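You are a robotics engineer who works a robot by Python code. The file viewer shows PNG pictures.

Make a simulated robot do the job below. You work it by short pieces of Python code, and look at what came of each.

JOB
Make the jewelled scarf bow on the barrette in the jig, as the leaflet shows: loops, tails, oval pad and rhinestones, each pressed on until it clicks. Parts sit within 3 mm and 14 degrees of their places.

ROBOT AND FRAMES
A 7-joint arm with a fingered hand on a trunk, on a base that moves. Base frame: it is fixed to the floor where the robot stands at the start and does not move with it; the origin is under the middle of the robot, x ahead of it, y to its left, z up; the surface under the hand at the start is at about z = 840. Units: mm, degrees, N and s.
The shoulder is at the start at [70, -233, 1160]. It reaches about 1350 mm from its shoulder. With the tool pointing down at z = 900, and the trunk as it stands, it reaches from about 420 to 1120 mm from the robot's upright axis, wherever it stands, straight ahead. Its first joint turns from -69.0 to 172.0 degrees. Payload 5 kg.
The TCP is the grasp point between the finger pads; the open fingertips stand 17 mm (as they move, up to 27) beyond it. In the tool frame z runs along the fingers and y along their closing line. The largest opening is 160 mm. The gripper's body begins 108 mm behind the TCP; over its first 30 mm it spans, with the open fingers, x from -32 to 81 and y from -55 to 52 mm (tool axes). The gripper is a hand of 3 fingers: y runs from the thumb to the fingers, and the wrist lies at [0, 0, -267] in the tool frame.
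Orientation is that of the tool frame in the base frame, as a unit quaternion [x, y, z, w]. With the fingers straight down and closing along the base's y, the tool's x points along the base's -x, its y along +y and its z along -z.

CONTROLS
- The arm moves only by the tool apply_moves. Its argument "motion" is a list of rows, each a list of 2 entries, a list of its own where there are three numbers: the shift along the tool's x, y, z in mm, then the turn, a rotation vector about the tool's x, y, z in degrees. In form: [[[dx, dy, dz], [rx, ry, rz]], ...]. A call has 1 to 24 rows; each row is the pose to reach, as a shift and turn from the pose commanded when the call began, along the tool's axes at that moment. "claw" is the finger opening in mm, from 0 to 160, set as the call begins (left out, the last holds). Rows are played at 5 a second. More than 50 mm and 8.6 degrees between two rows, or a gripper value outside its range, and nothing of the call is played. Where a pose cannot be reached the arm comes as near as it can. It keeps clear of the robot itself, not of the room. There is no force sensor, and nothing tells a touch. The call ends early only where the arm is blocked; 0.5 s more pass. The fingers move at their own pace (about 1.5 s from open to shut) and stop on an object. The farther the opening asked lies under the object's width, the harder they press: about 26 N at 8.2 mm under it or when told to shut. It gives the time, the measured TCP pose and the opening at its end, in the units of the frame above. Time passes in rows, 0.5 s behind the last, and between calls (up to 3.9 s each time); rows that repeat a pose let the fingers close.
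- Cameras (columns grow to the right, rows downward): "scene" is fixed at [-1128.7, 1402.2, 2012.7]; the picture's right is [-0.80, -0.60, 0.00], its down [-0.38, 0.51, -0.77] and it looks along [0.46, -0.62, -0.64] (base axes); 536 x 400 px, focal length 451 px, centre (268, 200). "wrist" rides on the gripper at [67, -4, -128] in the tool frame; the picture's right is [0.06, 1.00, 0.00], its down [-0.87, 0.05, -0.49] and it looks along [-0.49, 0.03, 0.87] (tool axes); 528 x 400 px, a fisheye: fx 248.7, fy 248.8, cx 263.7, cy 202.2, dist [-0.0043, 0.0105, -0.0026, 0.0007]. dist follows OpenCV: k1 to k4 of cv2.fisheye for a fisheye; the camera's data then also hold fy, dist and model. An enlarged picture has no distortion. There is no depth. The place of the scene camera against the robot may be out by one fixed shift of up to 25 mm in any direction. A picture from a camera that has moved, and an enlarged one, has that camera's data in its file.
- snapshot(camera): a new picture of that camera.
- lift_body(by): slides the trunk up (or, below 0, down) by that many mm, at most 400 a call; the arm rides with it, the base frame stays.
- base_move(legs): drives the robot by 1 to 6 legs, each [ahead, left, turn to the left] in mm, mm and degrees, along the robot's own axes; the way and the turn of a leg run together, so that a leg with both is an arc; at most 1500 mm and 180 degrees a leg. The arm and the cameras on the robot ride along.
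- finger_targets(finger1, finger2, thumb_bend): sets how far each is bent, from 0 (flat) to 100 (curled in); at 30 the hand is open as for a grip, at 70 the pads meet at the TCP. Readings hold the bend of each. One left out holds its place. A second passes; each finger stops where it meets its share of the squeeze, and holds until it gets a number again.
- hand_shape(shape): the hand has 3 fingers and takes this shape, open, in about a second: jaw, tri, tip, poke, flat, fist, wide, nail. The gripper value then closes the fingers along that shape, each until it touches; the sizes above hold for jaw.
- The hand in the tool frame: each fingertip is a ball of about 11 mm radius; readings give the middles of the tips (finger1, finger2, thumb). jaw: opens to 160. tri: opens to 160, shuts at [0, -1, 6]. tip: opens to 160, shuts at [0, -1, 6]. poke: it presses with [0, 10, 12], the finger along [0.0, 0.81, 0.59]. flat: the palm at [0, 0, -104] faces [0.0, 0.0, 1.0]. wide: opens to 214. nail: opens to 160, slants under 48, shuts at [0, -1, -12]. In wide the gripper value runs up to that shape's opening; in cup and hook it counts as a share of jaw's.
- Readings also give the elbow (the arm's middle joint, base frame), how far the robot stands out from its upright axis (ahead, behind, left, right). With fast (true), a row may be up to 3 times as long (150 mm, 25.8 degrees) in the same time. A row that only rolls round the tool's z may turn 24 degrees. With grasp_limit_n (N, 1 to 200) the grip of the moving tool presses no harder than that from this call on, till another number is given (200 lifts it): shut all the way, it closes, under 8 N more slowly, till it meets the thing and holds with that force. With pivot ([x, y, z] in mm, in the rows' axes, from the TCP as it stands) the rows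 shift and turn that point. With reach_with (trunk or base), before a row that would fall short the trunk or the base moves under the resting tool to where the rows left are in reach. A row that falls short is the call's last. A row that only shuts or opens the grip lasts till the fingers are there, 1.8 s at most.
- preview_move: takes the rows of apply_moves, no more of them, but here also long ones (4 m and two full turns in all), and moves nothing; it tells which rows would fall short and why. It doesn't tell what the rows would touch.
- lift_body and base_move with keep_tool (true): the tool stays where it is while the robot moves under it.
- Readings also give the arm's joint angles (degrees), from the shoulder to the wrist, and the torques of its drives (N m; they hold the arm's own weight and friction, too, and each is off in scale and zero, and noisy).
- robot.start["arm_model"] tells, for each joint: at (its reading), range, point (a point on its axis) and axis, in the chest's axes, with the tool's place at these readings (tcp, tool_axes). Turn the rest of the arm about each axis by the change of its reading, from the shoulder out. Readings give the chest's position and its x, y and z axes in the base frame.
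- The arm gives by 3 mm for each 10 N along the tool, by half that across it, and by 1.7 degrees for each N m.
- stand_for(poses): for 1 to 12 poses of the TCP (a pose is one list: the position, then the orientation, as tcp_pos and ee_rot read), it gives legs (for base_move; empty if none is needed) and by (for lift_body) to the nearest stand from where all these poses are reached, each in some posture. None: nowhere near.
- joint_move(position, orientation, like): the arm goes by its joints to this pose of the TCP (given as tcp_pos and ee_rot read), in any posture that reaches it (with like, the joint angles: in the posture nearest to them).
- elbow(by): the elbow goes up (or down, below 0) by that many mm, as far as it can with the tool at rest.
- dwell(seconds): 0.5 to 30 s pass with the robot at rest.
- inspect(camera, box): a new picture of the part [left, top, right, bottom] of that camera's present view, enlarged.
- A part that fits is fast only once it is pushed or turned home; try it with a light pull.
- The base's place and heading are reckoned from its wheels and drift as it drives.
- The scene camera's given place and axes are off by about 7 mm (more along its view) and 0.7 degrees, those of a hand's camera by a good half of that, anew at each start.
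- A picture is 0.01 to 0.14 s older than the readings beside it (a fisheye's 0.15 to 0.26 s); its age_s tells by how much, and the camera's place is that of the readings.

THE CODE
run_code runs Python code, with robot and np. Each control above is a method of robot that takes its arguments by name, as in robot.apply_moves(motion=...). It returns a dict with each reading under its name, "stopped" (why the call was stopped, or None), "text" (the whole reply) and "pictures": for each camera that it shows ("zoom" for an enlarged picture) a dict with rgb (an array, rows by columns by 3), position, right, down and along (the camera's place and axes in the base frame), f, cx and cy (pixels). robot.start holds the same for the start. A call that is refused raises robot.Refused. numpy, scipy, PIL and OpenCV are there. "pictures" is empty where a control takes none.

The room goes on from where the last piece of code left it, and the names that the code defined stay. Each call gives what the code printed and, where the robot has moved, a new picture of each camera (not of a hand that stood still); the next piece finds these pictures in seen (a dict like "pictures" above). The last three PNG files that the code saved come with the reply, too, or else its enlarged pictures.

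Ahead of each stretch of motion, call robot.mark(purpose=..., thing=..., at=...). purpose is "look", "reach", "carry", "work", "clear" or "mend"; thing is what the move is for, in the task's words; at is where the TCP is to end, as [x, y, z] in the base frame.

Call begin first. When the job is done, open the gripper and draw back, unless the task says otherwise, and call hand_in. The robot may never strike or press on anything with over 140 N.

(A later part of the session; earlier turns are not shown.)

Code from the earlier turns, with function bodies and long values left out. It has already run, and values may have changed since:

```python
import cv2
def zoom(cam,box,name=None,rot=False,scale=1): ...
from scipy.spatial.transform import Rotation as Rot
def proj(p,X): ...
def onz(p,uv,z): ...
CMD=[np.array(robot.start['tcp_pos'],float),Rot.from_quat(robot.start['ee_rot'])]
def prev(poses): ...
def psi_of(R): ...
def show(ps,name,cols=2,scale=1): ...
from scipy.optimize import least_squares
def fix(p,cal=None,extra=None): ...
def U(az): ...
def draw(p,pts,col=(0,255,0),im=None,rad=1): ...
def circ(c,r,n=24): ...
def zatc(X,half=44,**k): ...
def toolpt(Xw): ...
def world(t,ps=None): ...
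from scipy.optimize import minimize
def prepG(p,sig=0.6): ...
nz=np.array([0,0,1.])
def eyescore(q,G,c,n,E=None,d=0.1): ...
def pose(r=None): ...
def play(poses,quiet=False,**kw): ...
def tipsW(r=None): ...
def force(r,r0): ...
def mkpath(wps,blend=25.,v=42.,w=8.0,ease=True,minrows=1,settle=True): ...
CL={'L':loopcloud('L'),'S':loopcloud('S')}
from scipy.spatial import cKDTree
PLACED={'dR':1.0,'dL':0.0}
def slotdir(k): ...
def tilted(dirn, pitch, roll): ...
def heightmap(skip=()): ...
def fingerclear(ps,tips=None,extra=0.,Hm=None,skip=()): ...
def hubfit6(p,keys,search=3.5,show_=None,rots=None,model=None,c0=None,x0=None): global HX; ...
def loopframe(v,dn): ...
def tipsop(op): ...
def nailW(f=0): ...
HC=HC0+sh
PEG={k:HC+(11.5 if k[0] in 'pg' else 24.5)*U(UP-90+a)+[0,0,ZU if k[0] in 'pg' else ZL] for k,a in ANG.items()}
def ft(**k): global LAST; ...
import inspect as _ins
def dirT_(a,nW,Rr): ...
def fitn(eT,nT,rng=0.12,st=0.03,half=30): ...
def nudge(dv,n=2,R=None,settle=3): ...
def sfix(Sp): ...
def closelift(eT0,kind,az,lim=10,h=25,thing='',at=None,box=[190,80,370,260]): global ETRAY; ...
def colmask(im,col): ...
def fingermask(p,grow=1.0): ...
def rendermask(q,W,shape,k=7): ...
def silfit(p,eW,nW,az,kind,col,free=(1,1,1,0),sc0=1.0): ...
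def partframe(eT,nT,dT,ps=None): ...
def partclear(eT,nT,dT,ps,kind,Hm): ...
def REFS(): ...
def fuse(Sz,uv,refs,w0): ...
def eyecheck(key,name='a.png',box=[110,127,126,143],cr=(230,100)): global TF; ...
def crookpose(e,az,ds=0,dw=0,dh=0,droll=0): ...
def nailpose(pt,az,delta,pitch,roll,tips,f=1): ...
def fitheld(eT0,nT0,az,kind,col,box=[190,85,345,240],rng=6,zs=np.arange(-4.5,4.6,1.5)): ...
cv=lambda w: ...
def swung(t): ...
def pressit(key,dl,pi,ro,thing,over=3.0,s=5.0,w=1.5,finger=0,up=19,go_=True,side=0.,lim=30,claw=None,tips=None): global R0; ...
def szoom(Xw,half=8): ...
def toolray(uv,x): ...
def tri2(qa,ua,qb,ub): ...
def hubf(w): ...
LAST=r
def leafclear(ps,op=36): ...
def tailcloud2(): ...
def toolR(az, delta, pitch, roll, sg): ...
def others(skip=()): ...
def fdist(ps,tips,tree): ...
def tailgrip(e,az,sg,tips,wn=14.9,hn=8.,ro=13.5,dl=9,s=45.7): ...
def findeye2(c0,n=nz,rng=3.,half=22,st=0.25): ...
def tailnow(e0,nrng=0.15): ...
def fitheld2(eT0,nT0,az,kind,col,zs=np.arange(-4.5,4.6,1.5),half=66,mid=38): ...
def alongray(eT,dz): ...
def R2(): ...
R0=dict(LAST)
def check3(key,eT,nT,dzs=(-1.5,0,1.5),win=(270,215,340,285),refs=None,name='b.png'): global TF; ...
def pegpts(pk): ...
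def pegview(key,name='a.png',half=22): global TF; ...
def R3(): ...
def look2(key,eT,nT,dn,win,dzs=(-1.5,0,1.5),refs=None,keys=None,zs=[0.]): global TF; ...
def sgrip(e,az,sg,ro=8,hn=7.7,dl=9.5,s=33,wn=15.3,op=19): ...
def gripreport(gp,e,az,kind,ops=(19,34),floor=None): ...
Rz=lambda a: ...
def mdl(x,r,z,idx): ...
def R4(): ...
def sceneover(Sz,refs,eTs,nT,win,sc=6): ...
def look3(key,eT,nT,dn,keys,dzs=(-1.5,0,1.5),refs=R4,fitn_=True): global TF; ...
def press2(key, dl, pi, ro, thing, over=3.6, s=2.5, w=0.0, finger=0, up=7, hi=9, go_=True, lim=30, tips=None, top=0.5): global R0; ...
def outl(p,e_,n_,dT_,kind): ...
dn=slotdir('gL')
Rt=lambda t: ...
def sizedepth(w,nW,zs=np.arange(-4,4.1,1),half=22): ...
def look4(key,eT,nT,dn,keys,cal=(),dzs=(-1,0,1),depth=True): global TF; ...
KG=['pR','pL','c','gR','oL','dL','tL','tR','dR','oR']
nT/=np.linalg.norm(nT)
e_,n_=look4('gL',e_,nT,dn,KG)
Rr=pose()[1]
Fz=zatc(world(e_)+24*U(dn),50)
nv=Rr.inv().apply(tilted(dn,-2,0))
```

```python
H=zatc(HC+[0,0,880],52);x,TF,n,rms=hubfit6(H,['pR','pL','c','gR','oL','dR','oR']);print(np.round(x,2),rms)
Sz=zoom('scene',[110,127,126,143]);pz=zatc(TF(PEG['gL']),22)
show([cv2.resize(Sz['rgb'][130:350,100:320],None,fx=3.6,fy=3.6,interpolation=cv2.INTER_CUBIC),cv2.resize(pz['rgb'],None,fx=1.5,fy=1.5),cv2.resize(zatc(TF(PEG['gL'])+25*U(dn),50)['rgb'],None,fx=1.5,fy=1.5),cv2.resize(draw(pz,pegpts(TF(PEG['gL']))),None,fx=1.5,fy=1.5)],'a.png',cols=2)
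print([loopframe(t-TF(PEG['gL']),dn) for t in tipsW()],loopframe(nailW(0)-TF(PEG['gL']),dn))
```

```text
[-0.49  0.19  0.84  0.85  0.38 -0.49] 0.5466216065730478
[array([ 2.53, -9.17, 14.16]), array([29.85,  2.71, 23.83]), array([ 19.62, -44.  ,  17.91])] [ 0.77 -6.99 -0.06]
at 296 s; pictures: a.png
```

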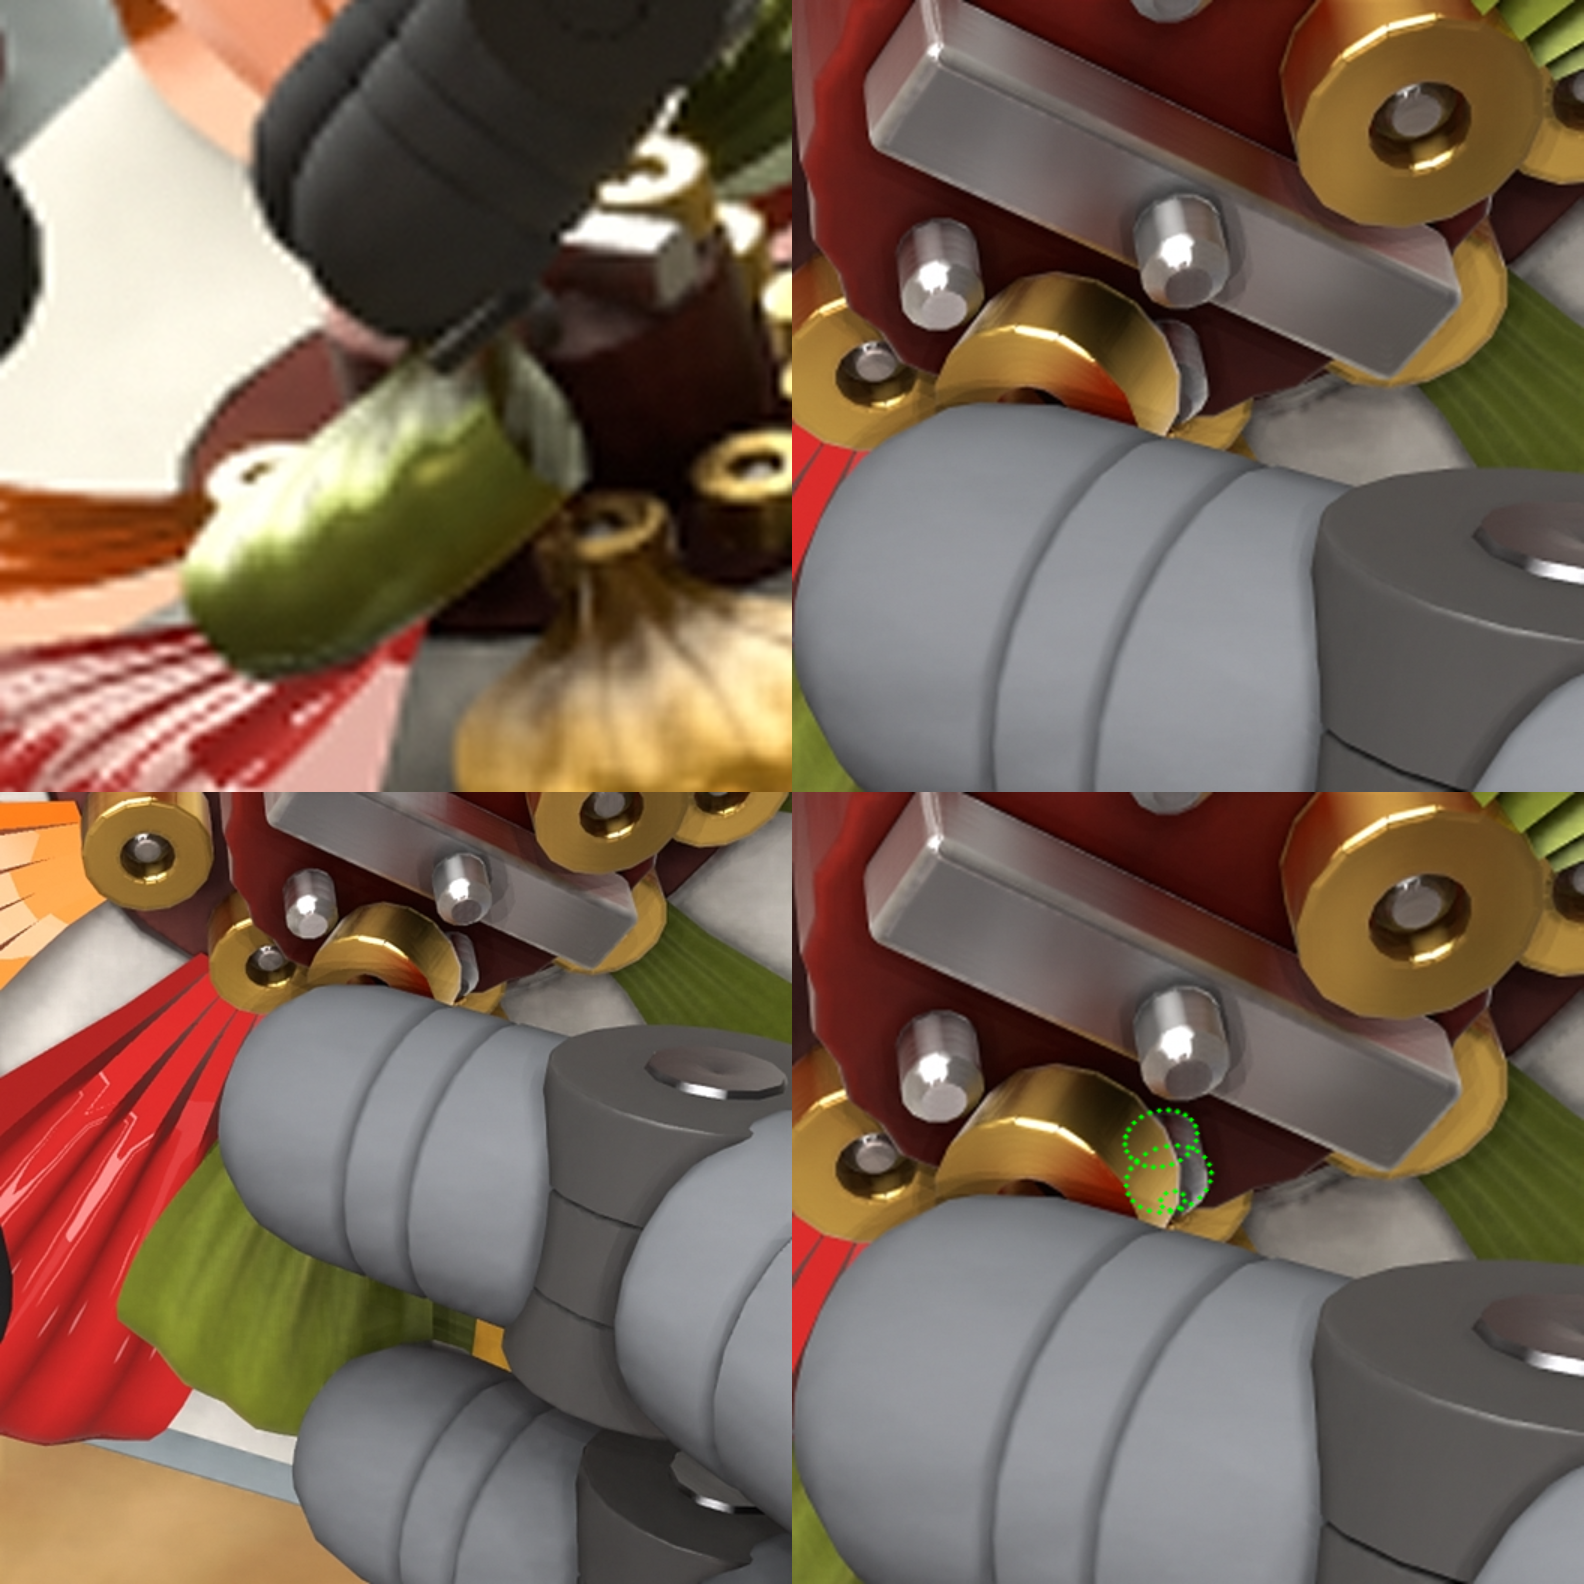

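```python
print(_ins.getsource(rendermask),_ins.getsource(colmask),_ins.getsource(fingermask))
Fz=zatc(TF(PEG['gL'])+25*U(dn),50);qF=fix(Fz);qE=fix(pz)
r0=[(TF(PEG['tL'])+[0,0,.5],(311,260)),(TF(PEG['tR'])+[0,0,.5],(335,233.5))];off=np.mean([np.array(u_)-proj(Sz,X_)[0] for X_,u_ in r0],0)
Sq=dict(Sz);Sq['cx']=Sz['cx']+off[0];Sq['cy']=Sz['cy']+off[1]
pk=TF(PEG['gL']);dn=slotdir('gL')
def lpose(x):
    R=Rz(dn+x[3])*Rot.from_euler('y',-x[4],degrees=True)*Rot.from_euler('x',x[5],degrees=True);return pk+x[0]*U(dn)+x[1]*U(dn+90)+[0,0,x[2]],R
def lcloud(x):c,R=lpose(x);return c+R.apply(CL['S']-[0,0,5.2])
def over(p,q,W,k=9,sc=1,win=None):
    m=rendermask(q,W,p['rgb'].shape[:2],k);im=p['rgb'].copy()
    if win:x0,y0,x1,y1=win;im=cv2.resize(im[y0:y1,x0:x1],None,fx=sc,fy=sc,interpolation=cv2.INTER_CUBIC);m=cv2.resize(m[y0:y1,x0:x1].astype(np.float32),None,fx=sc,fy=sc)>.5
    cs,_=cv2.findContours(m.astype(np.uint8),cv2.RETR_EXTERNAL,cv2.CHAIN_APPROX_NONE);cv2.drawContours(im,cs,-1,(0,255,255),1);return im
# eyelet top edge points seen in the close picture
E=(np.array([(938,385),(965,352),(1005,328),(1058,322),(1110,335),(1155,365),(1178,402),(1172,432)])-[792,0])/1.5
Eb=(np.array([(985,310),(1010,284),(1058,272),(1105,282),(1145,310)])-[792,0])/1.5
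def ring(x,r,z):c,R=lpose(x);return proj(qE,c+R.apply(circ([0,0,z],r,240)))
def f(x):
    a=cKDTree(ring(x,5.3,-.3)).query(E)[0];b=cKDTree(ring(x,5.35,-5.0)).query(Eb)[0];return np.r_[a,b*.7,x[3]*.05,(x[4]-0)*.05,(x[5]-28)*.05,(x[2]-3)*.3]
s=min((least_squares(f,[0,-6,3,0,p_,r_],diff_step=None,x_scale=[1,1,1,5,5,5]) for p_ in(-5,5) for r_ in(20,35)),key=lambda s:s.cost);x=s.x;print(np.round(x,1),s.cost)
c,R=lpose(x)
show([draw(pz,np.r_[c+R.apply(circ([0,0,-.3],5.3,48)),c+R.apply(circ([0,0,-5],5.35,48)),c+R.apply(circ([0,0,0],2.5,24))]),over(Fz,qF,lcloud(x)),over(Sz,Sq,lcloud(x),3,2.4,(100,130,320,350))],'a.png',cols=3)
```

```text
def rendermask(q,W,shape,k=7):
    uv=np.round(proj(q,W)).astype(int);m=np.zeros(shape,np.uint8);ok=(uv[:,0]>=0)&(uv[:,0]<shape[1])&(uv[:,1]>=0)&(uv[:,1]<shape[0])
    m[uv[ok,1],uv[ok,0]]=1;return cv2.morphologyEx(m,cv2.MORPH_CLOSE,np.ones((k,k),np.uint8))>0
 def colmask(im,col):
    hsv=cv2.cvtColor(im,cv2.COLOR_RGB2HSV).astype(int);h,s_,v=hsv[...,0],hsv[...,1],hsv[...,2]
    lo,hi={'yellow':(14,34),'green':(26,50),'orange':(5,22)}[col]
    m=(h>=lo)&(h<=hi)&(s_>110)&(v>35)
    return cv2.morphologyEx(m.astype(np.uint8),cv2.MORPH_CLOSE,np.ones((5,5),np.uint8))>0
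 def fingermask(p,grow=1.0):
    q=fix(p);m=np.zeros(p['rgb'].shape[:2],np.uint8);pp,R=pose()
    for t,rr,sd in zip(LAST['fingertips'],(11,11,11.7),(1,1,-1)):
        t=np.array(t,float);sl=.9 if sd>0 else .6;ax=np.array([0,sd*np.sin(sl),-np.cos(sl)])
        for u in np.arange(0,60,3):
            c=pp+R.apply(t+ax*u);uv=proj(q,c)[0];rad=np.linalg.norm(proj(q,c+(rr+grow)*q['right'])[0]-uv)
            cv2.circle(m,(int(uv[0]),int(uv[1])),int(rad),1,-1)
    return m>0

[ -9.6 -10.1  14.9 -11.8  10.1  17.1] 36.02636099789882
at 296 s; pictures: a.png
```

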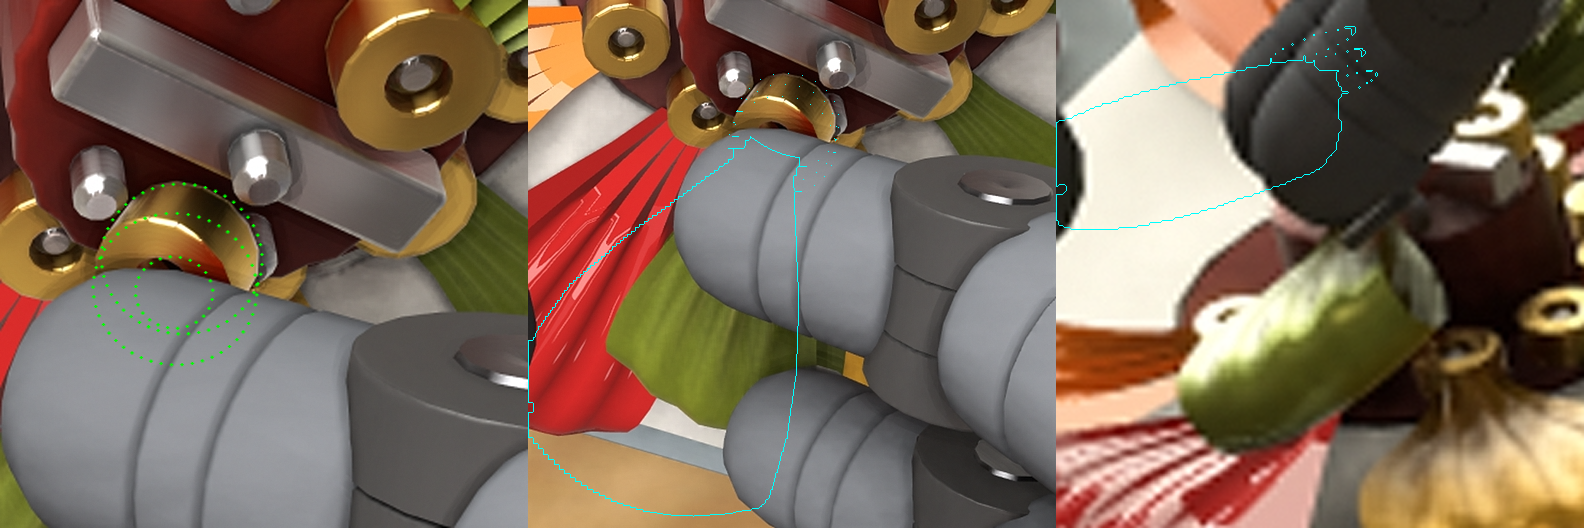

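```python
from scipy.spatial import ConvexHull
Cs=CL['S'][CL['S'][:,0]>6];Ch=Cs[ConvexHull(Cs).vertices]
SP=np.array([(185,575),(200,625),(240,672),(290,672),(360,632),(520,540),(570,490),(587,460),(570,400),(300,450),(220,515)])/3.6+[100,130]
WP=(np.array([(120,1310),(130,1265),(165,1215),(160,1365),(210,1400),(260,1425),(295,1432)])-[0,792])/1.5
def hd(q,x,P_):
    c,R=lpose(x);h=ConvexHull(proj(q,c+R.apply(Ch-[0,0,5.2]))).equations;return (P_@h[:,:2].T+h[:,2]).max(1)
def f(x):
    a=cKDTree(ring(x,5.3,-.3)).query(E)[0];b=cKDTree(ring(x,5.35,-5.0)).query(Eb)[0]
    return np.r_[a/15,b/15,hd(Sq,x,SP)/3.1*.6,hd(qF,x,WP)/6.5*.6,(x[2]-3)*.2]
s=min((least_squares(f,[0,-6,3,0,p_,r_],x_scale=[1,1,1,5,5,5],diff_step=1e-2) for p_ in(-5,5) for r_ in(20,35)),key=lambda s:s.cost)
s=minimize(lambda x:(f(x)**2).sum(),s.x,method='Nelder-Mead',options=dict(initial_simplex=np.vstack([s.x,s.x+np.diag([1,1,1,3,3,3])]),maxfev=1500));x=s.x;print(np.round(x,1),s.fun)
c,R=lpose(x);sv=PLACED.pop('gL');tree=others();W=lcloud(x);d=tree.query(W)[0];big=CL['S'][:,0]>15;i=np.argmin(np.where(big,d,99));print(d[i],CL['S'][i])
show([draw(pz,np.r_[c+R.apply(circ([0,0,-.3],5.3,48)),c+R.apply(circ([0,0,-5],5.35,48)),c+R.apply(circ([0,0,0],2.5,24))]),over(Fz,qF,lcloud(x)),over(Sz,Sq,lcloud(x),3,2.4,(100,130,320,350))],'a.png',cols=3)
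print('bottom centre',loopframe(c-5.2*R.apply(nz)-pk,dn),'peg in the part frame',np.round(R.inv().apply(pk-c),1),'nail',np.round(R.inv().apply(nailW(0)-c),1),'ball',np.round(R.inv().apply(tipsW()[0]-c),1))
```

```text
[ 0.8 -5.8  0.5  3.8  0.8 29.1] 8.311970909314978
0.1453422982229828 [ 42.63326327 -15.7947       1.5192138 ]
bottom centre [ 0.7  -3.24 -4.06] peg in the part frame [-0.4  4.8 -3.2] nail [-0.1 -1.3  0.1] ball [ 1.7  3.6 13.6]
at 296 s; pictures: a.png
```

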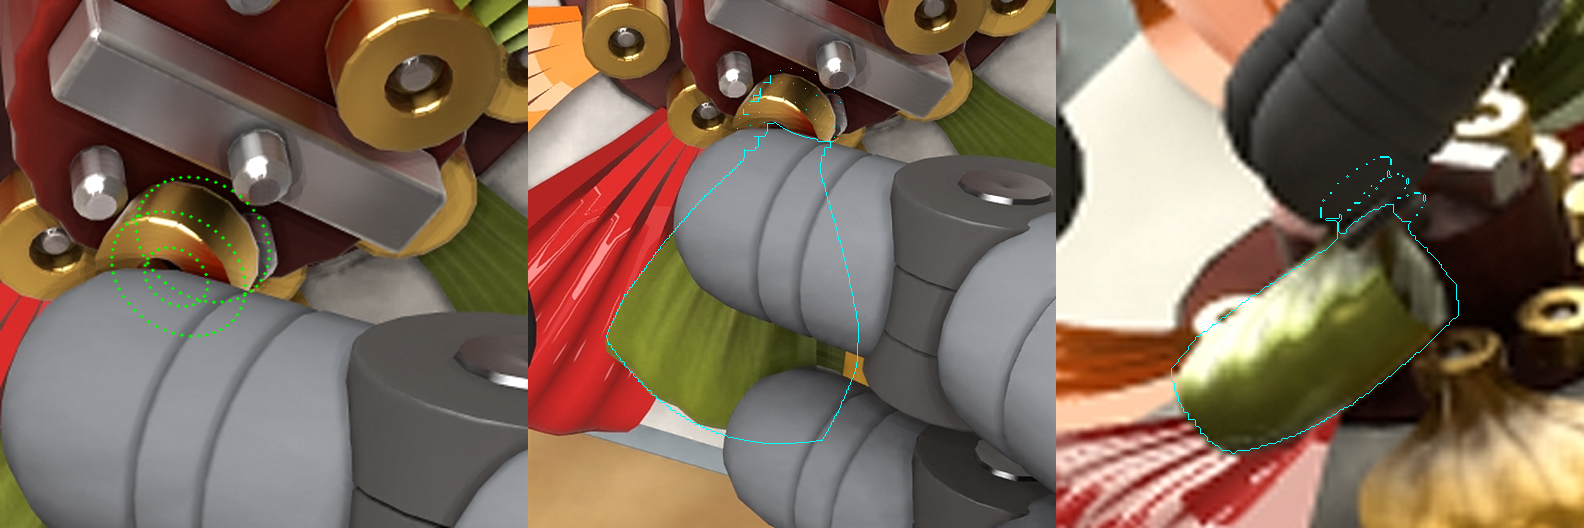

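```python
robot.mark(purpose='mend',thing='small green loop',at=[float(v) for v in pose()[0]+1.5*U(dn+90)+[0,0,2]])
def peek2():
    global TF,pz,Sz
    H=zatc(HC+[0,0,880],52);x,TF,n,rms=hubfit6(H,['pR','pL','c','gR','oL','dR','oR']);print(np.round(x,2),round(rms,2))
    Sz=zoom('scene',[110,127,126,143]);pz=zatc(TF(PEG['gL']),22)
    show([cv2.resize(Sz['rgb'][130:350,100:320],None,fx=2.4,fy=2.4,interpolation=cv2.INTER_CUBIC),draw(pz,pegpts(TF(PEG['gL']))),zatc(TF(PEG['gL'])+25*U(dn),50)],'a.png',cols=3)
    print('nail',loopframe(nailW(0)-TF(PEG['gL']),dn),'force',force(LAST,R0))
nudge(1.2*U(dn+90)+[0,0,1.6],n=3,settle=3);peek2()
```

```text
t 297.3 tcp [593.6 363.3 912.6] psi -44.0 err [1.2 2.4 0.7] rot err [-0.1   0.26 -0.19] w 25.3 stop None
  tips [[14.9, 8.8, 5.1], [-14.8, 18.4, 7.8], [0.2, -27.3, 4.9]] bend [71.0, 66.0, 62.0]
  q [117.2, 17.4, -117.8, 102.9, -44.3, 34.3, -21.4] tq [45.53, 2.11, 15.36, -5.51, 0.24, 0.9, 0.09]
[-0.01 -1.85  1.71  0.6   0.17 -0.25] 0.79
nail [ 0.59 -6.41  0.61] force [ 4.1 -2.4  0.2]
at 297 s; pictures: scene, wrist, a.png
```

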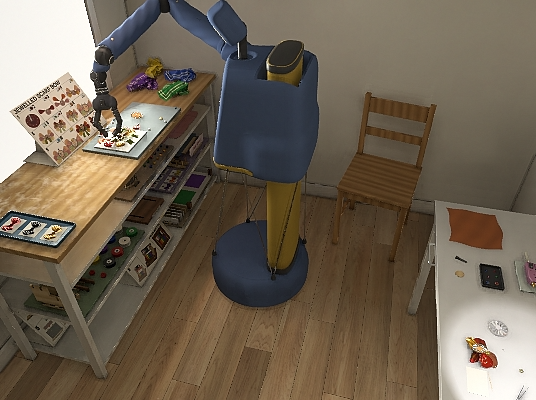

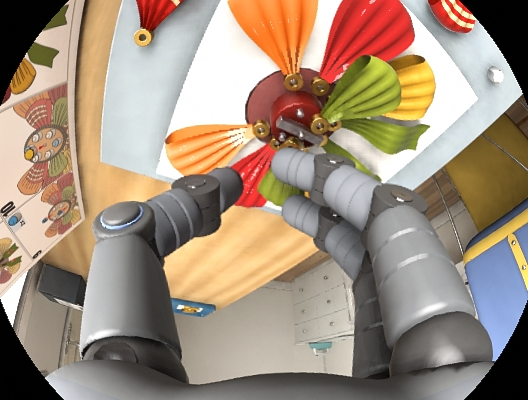

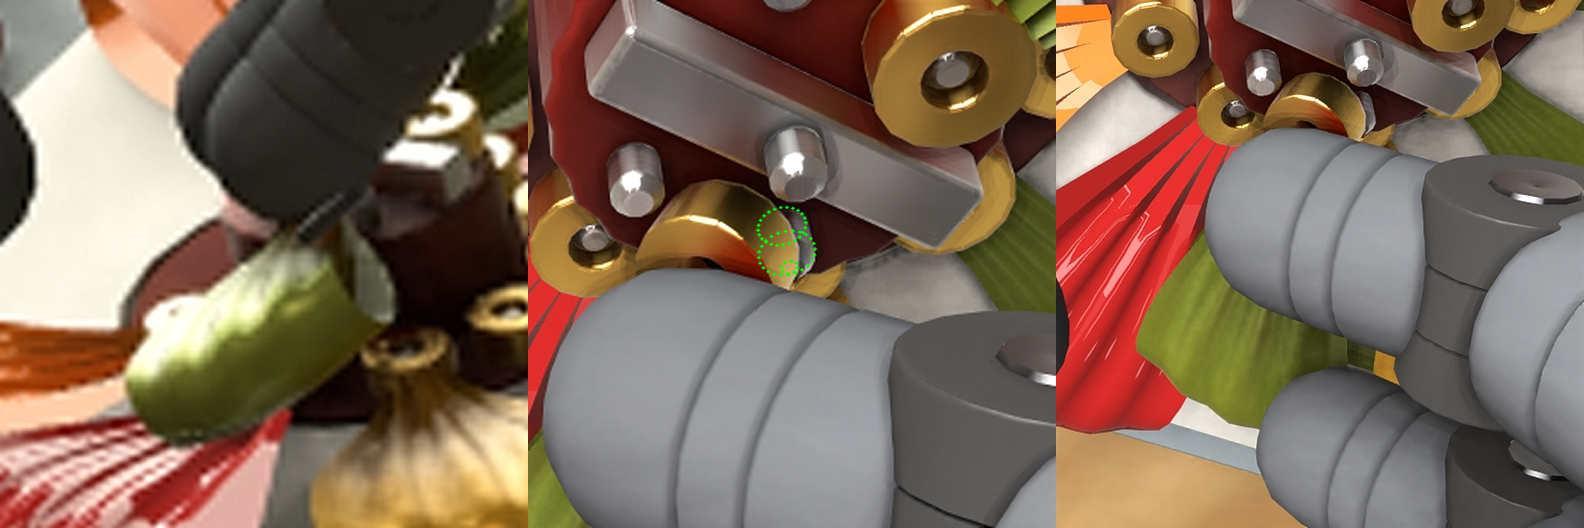

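```python
nudge(2.5*U(dn+90)+[0,0,0.7],n=4,settle=3);peek2()
```

```text
t 298.8 tcp [590.7 361.1 914. ] psi -44.0 err [0.2 1.9 1.4] rot err [-0.06  0.36 -0.19] w 24.2 stop None
  tips [[14.7, 7.9, 5.4], [-14.8, 18.4, 7.8], [0.2, -27.3, 4.9]] bend [71.0, 66.0, 62.0]
  q [117.3, 17.6, -117.6, 103.4, -44.3, 34.1, -21.2] tq [45.46, 0.64, 14.63, -3.08, 0.34, 0.85, 0.15]
[-1.24 -1.02  0.49  0.4   0.16 -0.33] 0.44
nail [ 1.64 -4.32  0.53] force [ 5.  -3.3  1.9]
at 299 s; pictures: scene, wrist, a.png
```

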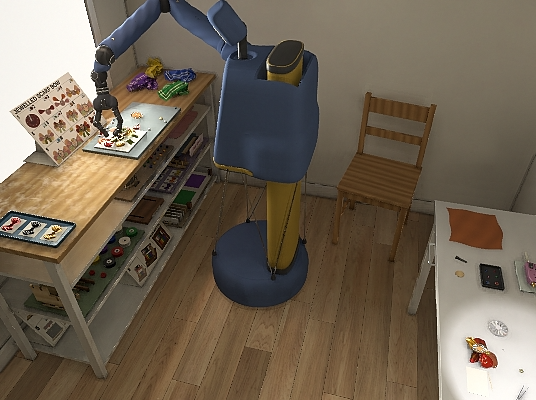

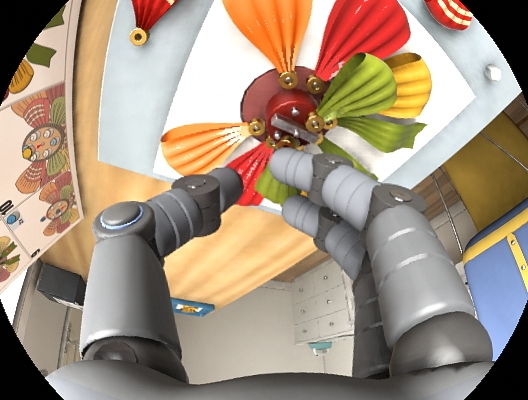

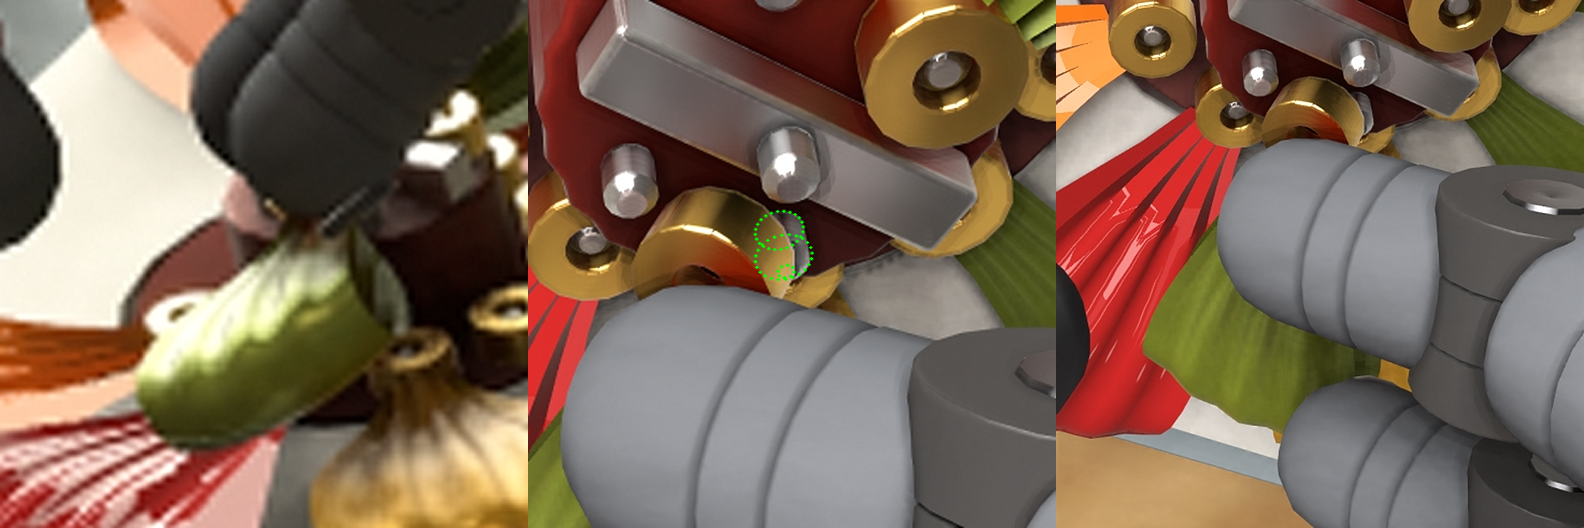

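```python
p0,Rc=CMD[0].copy(),CMD[1]
robot.mark(purpose='mend',thing='small green loop',at=[float(v) for v in p0+[0,0,12]-3*U(dn+90)])
play([(p0-a*U(dn+90)+b*U(dn)+[0,0,z],Rc) for a,b,z in((1,0,0.6),(2,0,1.4),(3,0,2.4),(3.6,0,3.6),(4,0,5),(4,1,7.5),(3,4,11),(2,7,14),(2,7,14.01),(2,7,14.02))]);peek2()
```

```text
t 300.9 tcp [586.6 367.8 925.7] psi -44.0 err [-0.8  2.  -0.9] rot err [-0.19  0.05 -0.17] w 29.7 stop None
  tips [[14.5, 13.4, 7.3], [-14.8, 18.4, 7.8], [0.2, -27.3, 4.9]] bend [68.0, 66.0, 62.0]
  q [118.2, 17.1, -117.2, 103.1, -44.3, 35.3, -20.4] tq [48.17, 2.45, 16.33, -6.32, 0.54, 0.43, -0.09]
[-0.28 -2.56  0.47  0.28  0.79 -0.4 ] 0.52
nail [ 8.84  1.31 12.38] force [ 2.3 -2.7 -2.1]
at 301 s; pictures: scene, wrist, a.png
```

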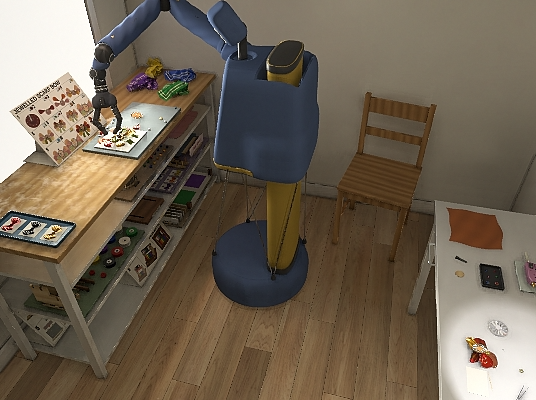

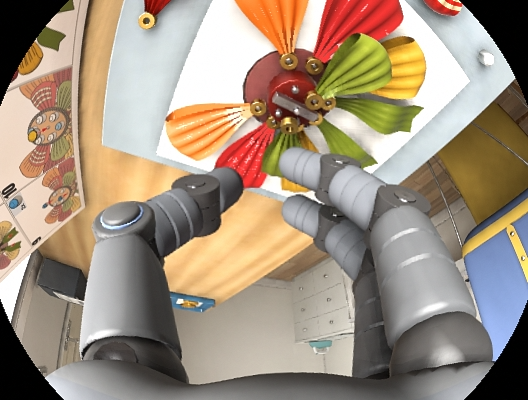

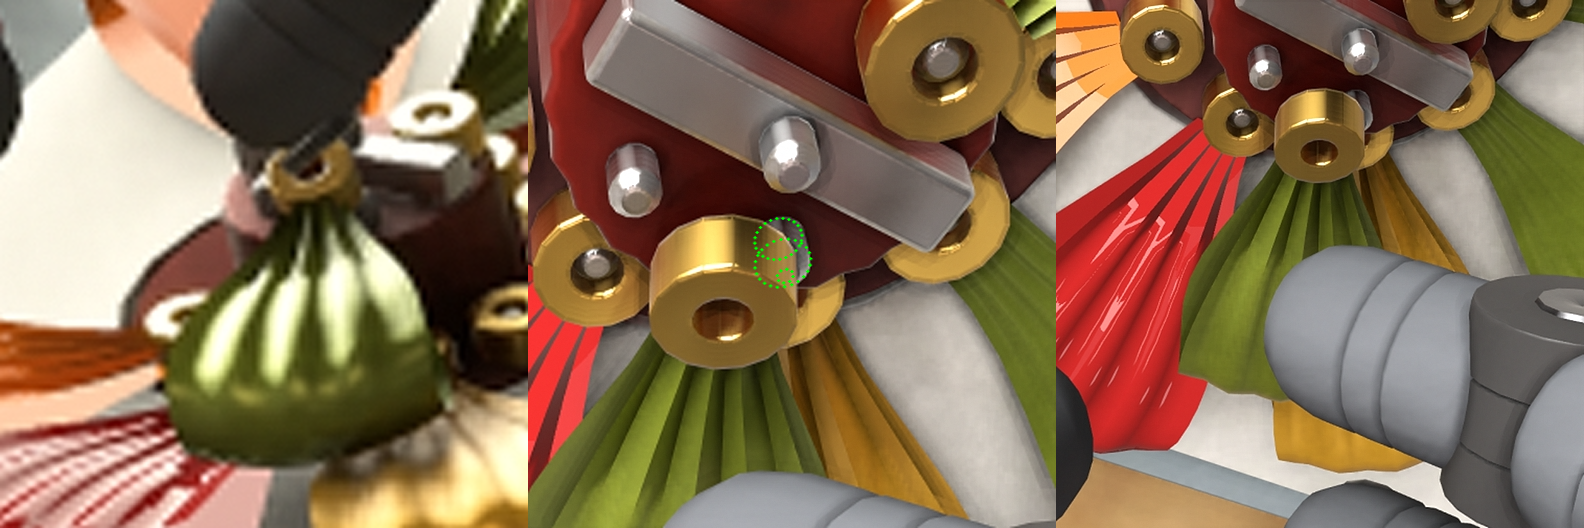

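```python
pk=TF(PEG['gL']);dn=slotdir('gL');qE=fix(pz)
w0=onz(qE,(723-528,318),pk[2]+5.2);best=None
G=prepG(pz,0.6)
for pi in (-4,-8,-12,-16):
    for ro in (-6,0,6):
        n=tilted(dn,pi,ro);c,s_=max(((c,eyescore(qE,G,c,n)) for c in [w0+[u,v,0] for u in np.arange(-.6,.61,.15) for v in np.arange(-.6,.61,.15)]),key=lambda t:t[1])
        if best is None or s_>best[0]:best=(s_,pi,ro,c)
print(best);Rr=pose()[1]
e_,n_,sc,iv=fitn(toolpt(best[3]),Rr.inv().apply(tilted(dn,best[1],best[2])),rng=0.09,half=22);nW=Rr.apply(n_);w,_=sizedepth(world(e_),nW)
print(loopframe(world(e_)-pk,dn),loopframe(w-pk,dn),loopframe(nW,dn),sc)
Fz=zatc(pk+25*U(dn),50);qF=fix(Fz)
r0=[(TF(PEG['gR'])+[0,0,.5],(100+434/2.4,130+112/2.4))];off=np.mean([np.array(u_)-proj(Sz,X_)[0] for X_,u_ in r0],0);Sq=dict(Sz);Sq['cx']=Sz['cx']+off[0];Sq['cy']=Sz['cy']+off[1]
SP=np.array([(166,370),(168,420),(180,447),(240,462),(310,458),(380,440),(440,415),(443,370),(420,290),(200,305)])/2.4+[100,130]
WP=np.array([(1182,340),(1181,370),(1190,290),(1215,235),(1245,393)])-[1056,0]
SE=np.array([308,176])/2.4+[100,130];uvE=proj(qE,world(e_))[0]
def f(x):
    c,R=lpose(x);return np.r_[(proj(qE,c)[0]-uvE)/15*3,(proj(Sq,c)[0]-SE)/3.1,hd(Sq,x,SP)/3.1*.6,hd(qF,x,WP)/6.5*.6,(R.apply(nz)-nW)*15]
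s=minimize(lambda x:(f(x)**2).sum(),[2,-4.5,5,5,-10,0],method='Nelder-Mead',options=dict(initial_simplex=np.vstack([[2,-4.5,5,5,-10,0],np.array([2,-4.5,5,5,-10,0])+np.diag([1,1,1,3,3,3])]),maxfev=2000));x=s.x;print(np.round(x,1),s.fun)
show([iv,over(Fz,qF,lcloud(x)),over(Sz,Sq,lcloud(x),3,2.4,(100,130,320,350))],'a.png',cols=3)
```

```text
(np.float32(15.757206), -12, 6, array([594.50751289, 344.04796244, 893.73022014]))
[ 1.09 -5.07  5.2 ] [ 1.23 -5.    4.99] [ 0.18 -0.06  0.98] 16.105639
[  2.2  -4.7   3.5   8.7 -12.    5. ] 3.605290700534487
at 301 s; pictures: a.png
```

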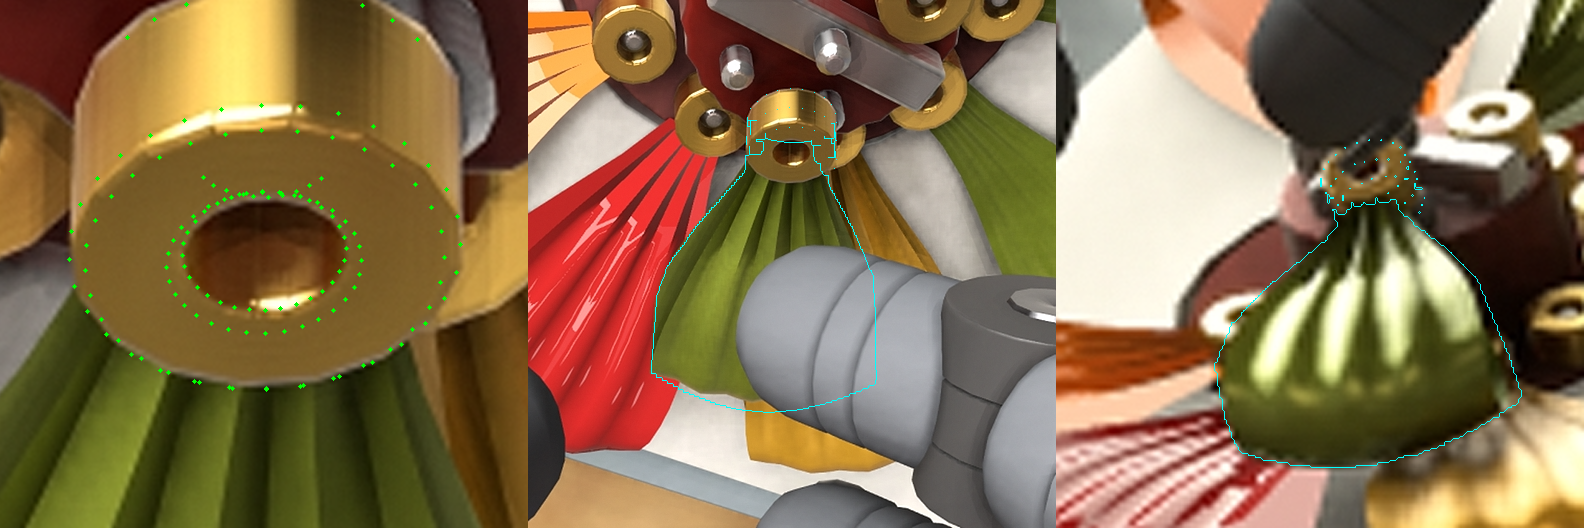

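```python
cL,RL=lpose(x);Hm=heightmap();tree=others()
def relgrip(c,R,sg=1,**k):
    g=sgrip(np.array([0,0,6.]),0,sg,**k);b=c-R.apply([0,0,5.6]);return (b+R.apply(g[0]),R*g[1])
for ro in(8,5,2):
  for hn in(7.6,8.6):
    for s_ in (33,30):
        gp=relgrip(cL,RL,ro=ro,hn=hn,dl=7,wn=16.5,s=s_)
        tl=[np.round(RL.inv().apply(gp[0]+gp[1].apply(t)-cL)+[0,0,5.6],1).tolist() for t in tipsop(15)]
        print(ro,hn,s_,fingerclear(gp,tipsop(15),Hm=Hm),fingerclear(gp,tipsop(28),Hm=Hm),fdist(gp,tipsop(28),tree),tl)
```

```text
8 7.6 33 [15.5  1.2 -6.4] [17.8  2.9 -8.7] [14.6  3.1  0.2] [[18.5, 9.5, 19.3], [48.3, 13.1, 19.8], [38.1, -26.2, 15.3]]
8 7.6 30 [16.9  2.8 -5.1] [19.6  4.1 -7.7] [12.1  4.4  0.1] [[15.5, 9.5, 19.3], [45.3, 13.1, 19.8], [35.1, -26.2, 15.3]]
8 8.6 33 [16.5  2.2 -5.7] [18.1  3.8 -7.7] [15.1  4.1  0.1] [[18.5, 9.5, 20.3], [48.3, 13.1, 20.8], [38.1, -26.2, 16.3]]
8 8.6 30 [17.9  3.7 -4.2] [20.5  5.  -6.7] [12.7  5.3  0.2] [[15.5, 9.5, 20.3], [45.3, 13.1, 20.8], [35.1, -26.2, 16.3]]
5 7.6 33 [15.6  1.2 -4.2] [17.6  2.6 -5.9] [14.6  2.8  0.2] [[18.5, 10.1, 19.7], [48.3, 13.8, 20.0], [38.1, -25.7, 17.6]]
5 7.6 30 [17.   2.7 -2.6] [19.4  3.8 -4.8] [12.1  4.1  0.4] [[15.5, 10.1, 19.7], [45.3, 13.8, 20.0], [35.1, -25.7, 17.6]]
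5 8.6 33 [16.6  2.2 -3.2] [17.9  3.5 -5. ] [15.1  3.7  0.4] [[18.5, 10.1, 20.7], [48.3, 13.8, 21.0], [38.1, -25.7, 18.6]]
5 8.6 30 [18.   3.7 -1.7] [20.4  4.7 -3.9] [12.7  5.   0.3] [[15.5, 10.1, 20.7], [45.3, 13.8, 21.0], [35.1, -25.7, 18.6]]
2 7.6 33 [15.8  1.3 -1.9] [17.5  2.2 -3.1] [14.5  2.5  0.5] [[18.5, 10.8, 20.0], [48.3, 14.4, 20.1], [38.1, -25.1, 19.8]]
2 7.6 30 [17.2  2.7 -0.6] [19.3  3.4 -2. ] [12.   3.8  0.5] [[15.5, 10.8, 20.0], [45.3, 14.4, 20.1], [35.1, -25.1, 19.8]]
2 8.6 33 [16.8  2.1 -0.9] [17.7  3.2 -2.2] [15.   3.4  0.3] [[18.5, 10.8, 21.0], [48.3, 14.4, 21.1], [38.1, -25.1, 20.8]]
2 8.6 30 [18.1  3.7  0.3] [20.3  4.3 -1. ] [12.6  4.6  0.5] [[15.5, 10.8, 21.0], [45.3, 14.4, 21.1], [35.1, -25.1, 20.8]]
at 301 s; pictures: none, as the robot has not moved
```

```python
print('mirrored')
for ro in(5,8,11):
  for hn in(8.3,9.3):
        gp=relgrip(cL,RL,sg=-1,ro=ro,hn=hn,dl=6,wn=16.0,s=32)
        tl=[np.round(RL.inv().apply(gp[0]+gp[1].apply(t)-cL)+[0,0,5.6],1).tolist() for t in tipsop(15)]
        print(ro,hn,round(psi_of(gp[1])),fingerclear(gp,tipsop(15),Hm=Hm),fingerclear(gp,tipsop(27),Hm=Hm),tl)
print('neck')
Wl=lcloud(x);tl_=cKDTree(Wl)
def neck(sp,h,pi,ro,y1=22,y2=36):
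    tips=[[15,y1,6.3],[-15,y2,6.3],[0,-y1-1,5]];A=np.array(tips[0])-np.array(tips[2])
    wdt=np.interp(sp,[6,18,27,36],[3.9,10.1,14,16.4]);top=np.interp(sp,[6,18,27,36],[4.1,8.1,11,12.7])
    mid=cL+RL.apply([sp-3.7,0,top+h-5.6]);ax=RL.apply([0,np.cos(np.radians(ro)),np.sin(np.radians(ro))])
    R=Rot.align_vectors([ax,-tilted(dn+8,pi,0)],[A/np.linalg.norm(A),[0,0,1]],weights=[np.inf,1])[0]
    return (mid-R.apply((np.array(tips[0])+tips[2])/2),R),tips
for sp in(20,24):
  for pi in(16,22):
    for ro in(0,-6):
        gp,tips=neck(sp,1.0,pi,ro)
        print(sp,pi,ro,round(psi_of(gp[1])),fingerclear(gp,tips,Hm=Hm),fdist(gp,tips,tree),fdist(gp,tips,tl_),[np.round(RL.inv().apply(gp[0]+gp[1].apply(t)-cL)+[0,0,5.6],1).tolist() for t in tips])
```

```text
mirrored
5 8.3 134 [ 0.3 14.2  5. ] [-0.4 13.8  4.8] [[47.3, -13.0, 20.7], [17.4, -9.9, 20.4], [36.3, 26.3, 18.3]]
5 9.3 134 [ 1.2 15.2  5.9] [ 0.4 14.6  5.7] [[47.3, -13.0, 21.7], [17.4, -9.9, 21.4], [36.3, 26.3, 19.3]]
8 8.3 134 [ 0.3 14.1  6.3] [-0.2 14.   2.1] [[47.3, -12.4, 20.5], [17.4, -9.2, 20.1], [36.3, 26.8, 16.0]]
8 9.3 134 [ 1.2 15.1  3.4] [ 0.7 14.7  2.9] [[47.3, -12.4, 21.5], [17.4, -9.2, 21.1], [36.3, 26.8, 17.0]]
11 8.3 134 [ 0.3 13.9  4.1] [ 0.1 14.1 -0.8] [[47.3, -11.7, 20.3], [17.4, -8.6, 19.7], [36.3, 27.1, 13.8]]
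11 9.3 134 [ 1.3 14.9  5.1] [ 1.1 14.9  0.2] [[47.3, -11.7, 21.3], [17.4, -8.6, 20.7], [36.3, 27.1, 14.8]]
neck
20 16 0 -61 [9.7 9.8 1.7] [9.7 9.9 2.7] [2.5 6.5 1.9] [[16.3, 23.7, 9.7], [45.2, 27.5, 25.3], [16.3, -23.7, 9.7]]
20 16 -6 -59 [6.8 6.8 4.5] [6.8 7.  4.7] [2.4 5.5 1.9] [[16.3, 23.6, 7.3], [45.3, 29.0, 22.3], [16.3, -23.6, 12.2]]
20 22 0 -62 [ 9.6 13.1  2.8] [ 9.6 12.8  3. ] [2.6 8.3 1.8] [[16.3, 23.7, 9.7], [43.5, 27.5, 28.3], [16.3, -23.7, 9.7]]
20 22 -6 -59 [ 6.7 10.   5.6] [6.7 9.8 4.3] [2.4 7.2 2. ] [[16.3, 23.6, 7.3], [43.5, 29.3, 25.3], [16.3, -23.6, 12.2]]
24 16 0 -61 [8.9 9.6 0.6] [8.8 9.5 1.1] [1.  8.8 0.4] [[20.3, 23.7, 11.0], [49.2, 27.5, 26.6], [20.3, -23.7, 11.0]]
24 16 -6 -59 [6.7 6.3 3.6] [6.8 6.4 4. ] [0.8 7.7 0.6] [[20.3, 23.6, 8.6], [49.3, 29.0, 23.6], [20.3, -23.6, 13.5]]
24 22 0 -62 [ 9.6 12.5  1. ] [ 9.5 12.4  1.5] [ 1.  10.4  0.3] [[20.3, 23.7, 11.0], [47.5, 27.5, 29.6], [20.3, -23.7, 11.0]]
24 22 -6 -59 [7.1 9.4 3.9] [7.2 9.4 4.2] [0.8 9.1 0.7] [[20.3, 23.6, 8.6], [47.5, 29.3, 26.6], [20.3, -23.6, 13.5]]
at 301 s; pictures: none, as the robot has not moved
```

```python
gp,tips=neck(20.5,-0.2,21,-4,y1=20.5,y2=25);to=tipsop(28)
print(fingerclear(gp,tips,Hm=Hm),fingerclear(gp,to,Hm=Hm),fdist(gp,to,tree),fdist(gp,to,tl_),[np.round(RL.inv().apply(gp[0]+gp[1].apply(t)-cL)+[0,0,5.6],1).tolist() for t in to])
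p0,Rc=pose();e_=p0-CMD[0];dR=Rc.inv()*CMD[1];cv=lambda w:[(a-e_,b*dR) for a,b in w]
rows=mkpath(cv([(gp[0]+[0,0,p0[2]-gp[0][2]+1],gp[1]),gp]),v=8,w=5,blend=6);rows+=[(rows[-1][0]+[0,0,-0.01*i],rows[-1][1]) for i in(1,2)]
print(np.round(p0,1),np.round(gp[0],1),len(rows),[min(fdist((a+e_,b),to,tl_).min(),fdist((a+e_,b),to,tree).min()) for a,b in rows],leafclear(gp));print(prev(rows)['text'])
```

```text
[6.5 8.6 4. ] [7.5 8.9 0.4] [7.5 9.  0.9] [4.5 0.2 4.7] [[17.8, 26.6, 8.0], [41.7, 17.6, 23.9], [15.6, -26.5, 9.6]]
[586.9 365.8 926.7] [578.4 360.7 899.3] 11 [np.float64(16.7), np.float64(18.4), np.float64(19.7), np.float64(17.0), np.float64(10.8), np.float64(6.2), np.float64(1.7), np.float64(0.2), np.float64(0.2), np.float64(0.2), np.float64(0.2)] 117.7
every row is in reach
fingertips at the last pose, as now bent (base frame): [[572.0, 344.0, 890.0], [555.0, 367.0, 900.0], [601.0, 378.0, 890.0]]
at 301 s; pictures: scene, wrist
```

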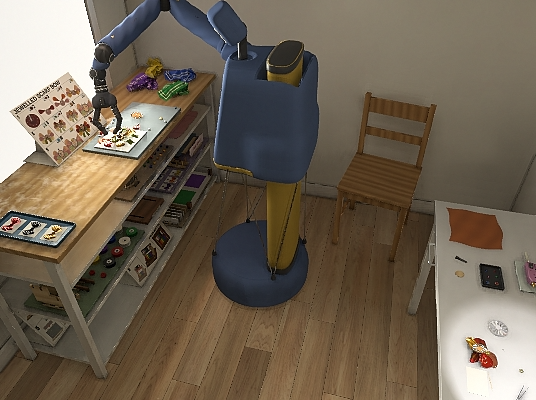

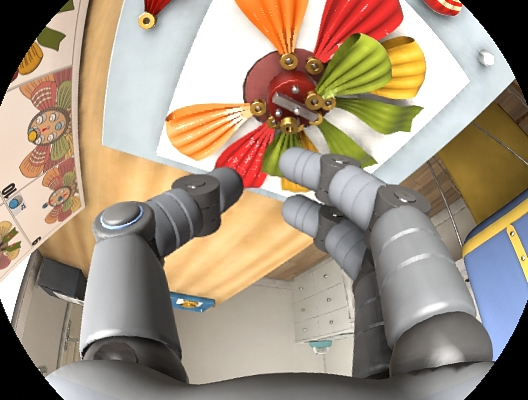

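```python
robot.mark(purpose='mend',thing='small green loop',at=[float(v) for v in gp[0]])
ft(finger1=62,finger2=55,thumb_bend=63.5);to=LAST['fingertips']
gp,tips=neck(20.5,0.1,21,-5.5,y1=20.5,y2=40)
print(fingerclear(gp,tips,Hm=Hm),fingerclear(gp,to,Hm=Hm),fdist(gp,to,tree),fdist(gp,to,tl_),[np.round(RL.inv().apply(gp[0]+gp[1].apply(t)-cL)+[0,0,5.6],1).tolist() for t in to])
p0,Rc=pose();e_=p0-CMD[0];dR=Rc.inv()*CMD[1];cv=lambda w:[(a-e_,b*dR) for a,b in w]
rows=mkpath(cv([(gp[0]+[0,0,20],gp[1]),(gp[0]+[0,0,3],gp[1])]),v=8,w=5,blend=6);rows+=[(rows[-1][0]+[0,0,-0.01*i],rows[-1][1]) for i in(1,2)]
print([min(fdist((a+e_,b),to,tl_).min(),fdist((a+e_,b),to,tree).min()) for a,b in rows])
play(rows,grasp_limit_n=4)
H=zatc(HC+[0,0,880],52);Sz=zoom('scene',[110,127,126,143])
show([zatc(pk+18*U(dn),62),Sz],'a.png')
```

```text
t 301.9 tcp [586.6 367.8 925.7] psi -44.0 err [-0.8  2.  -0.9] rot err [-0.19  0.05 -0.17] w 39.9 stop None
  tips [[15.1, 26.3, 5.2], [-15.3, 39.6, 6.8], [-0.3, -26.5, 5.0]] bend [62.0, 55.0, 63.0]
  q [118.2, 17.1, -117.2, 103.1, -44.3, 35.3, -20.4] tq [46.94, 1.1, 16.54, -7.63, 0.73, 0.46, 0.09]
[6.1 9.2 5.1] [7.8 8.6 1.4] [7.9 8.8 1.8] [5.7 9.4 5.2] [[17.7, 27.8, 8.4], [46.3, 31.8, 24.9], [15.7, -27.1, 10.7]]
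[np.float64(17.0), np.float64(16.3), np.float64(15.6), np.float64(13.0), np.float64(8.2), np.float64(6.1), np.float64(4.8), np.float64(4.7), np.float64(4.7), np.float64(4.7)]
t 303.9 tcp [578.2 363.5 902. ] psi -60.6 err [-0.4  2.9 -0.4] rot err [-0.27 -0.03 -0.2 ] w 39.9 stop None
  tips [[15.1, 26.3, 5.2], [-15.3, 39.6, 6.8], [-0.3, -26.5, 5.0]] bend [62.0, 55.0, 63.0]
  q [116.0, 17.1, -115.7, 105.1, -46.9, 30.3, -4.5] tq [48.14, 2.76, 16.45, -5.9, 0.78, 0.3, 0.08]
at 304 s; pictures: scene, wrist, a.png
```

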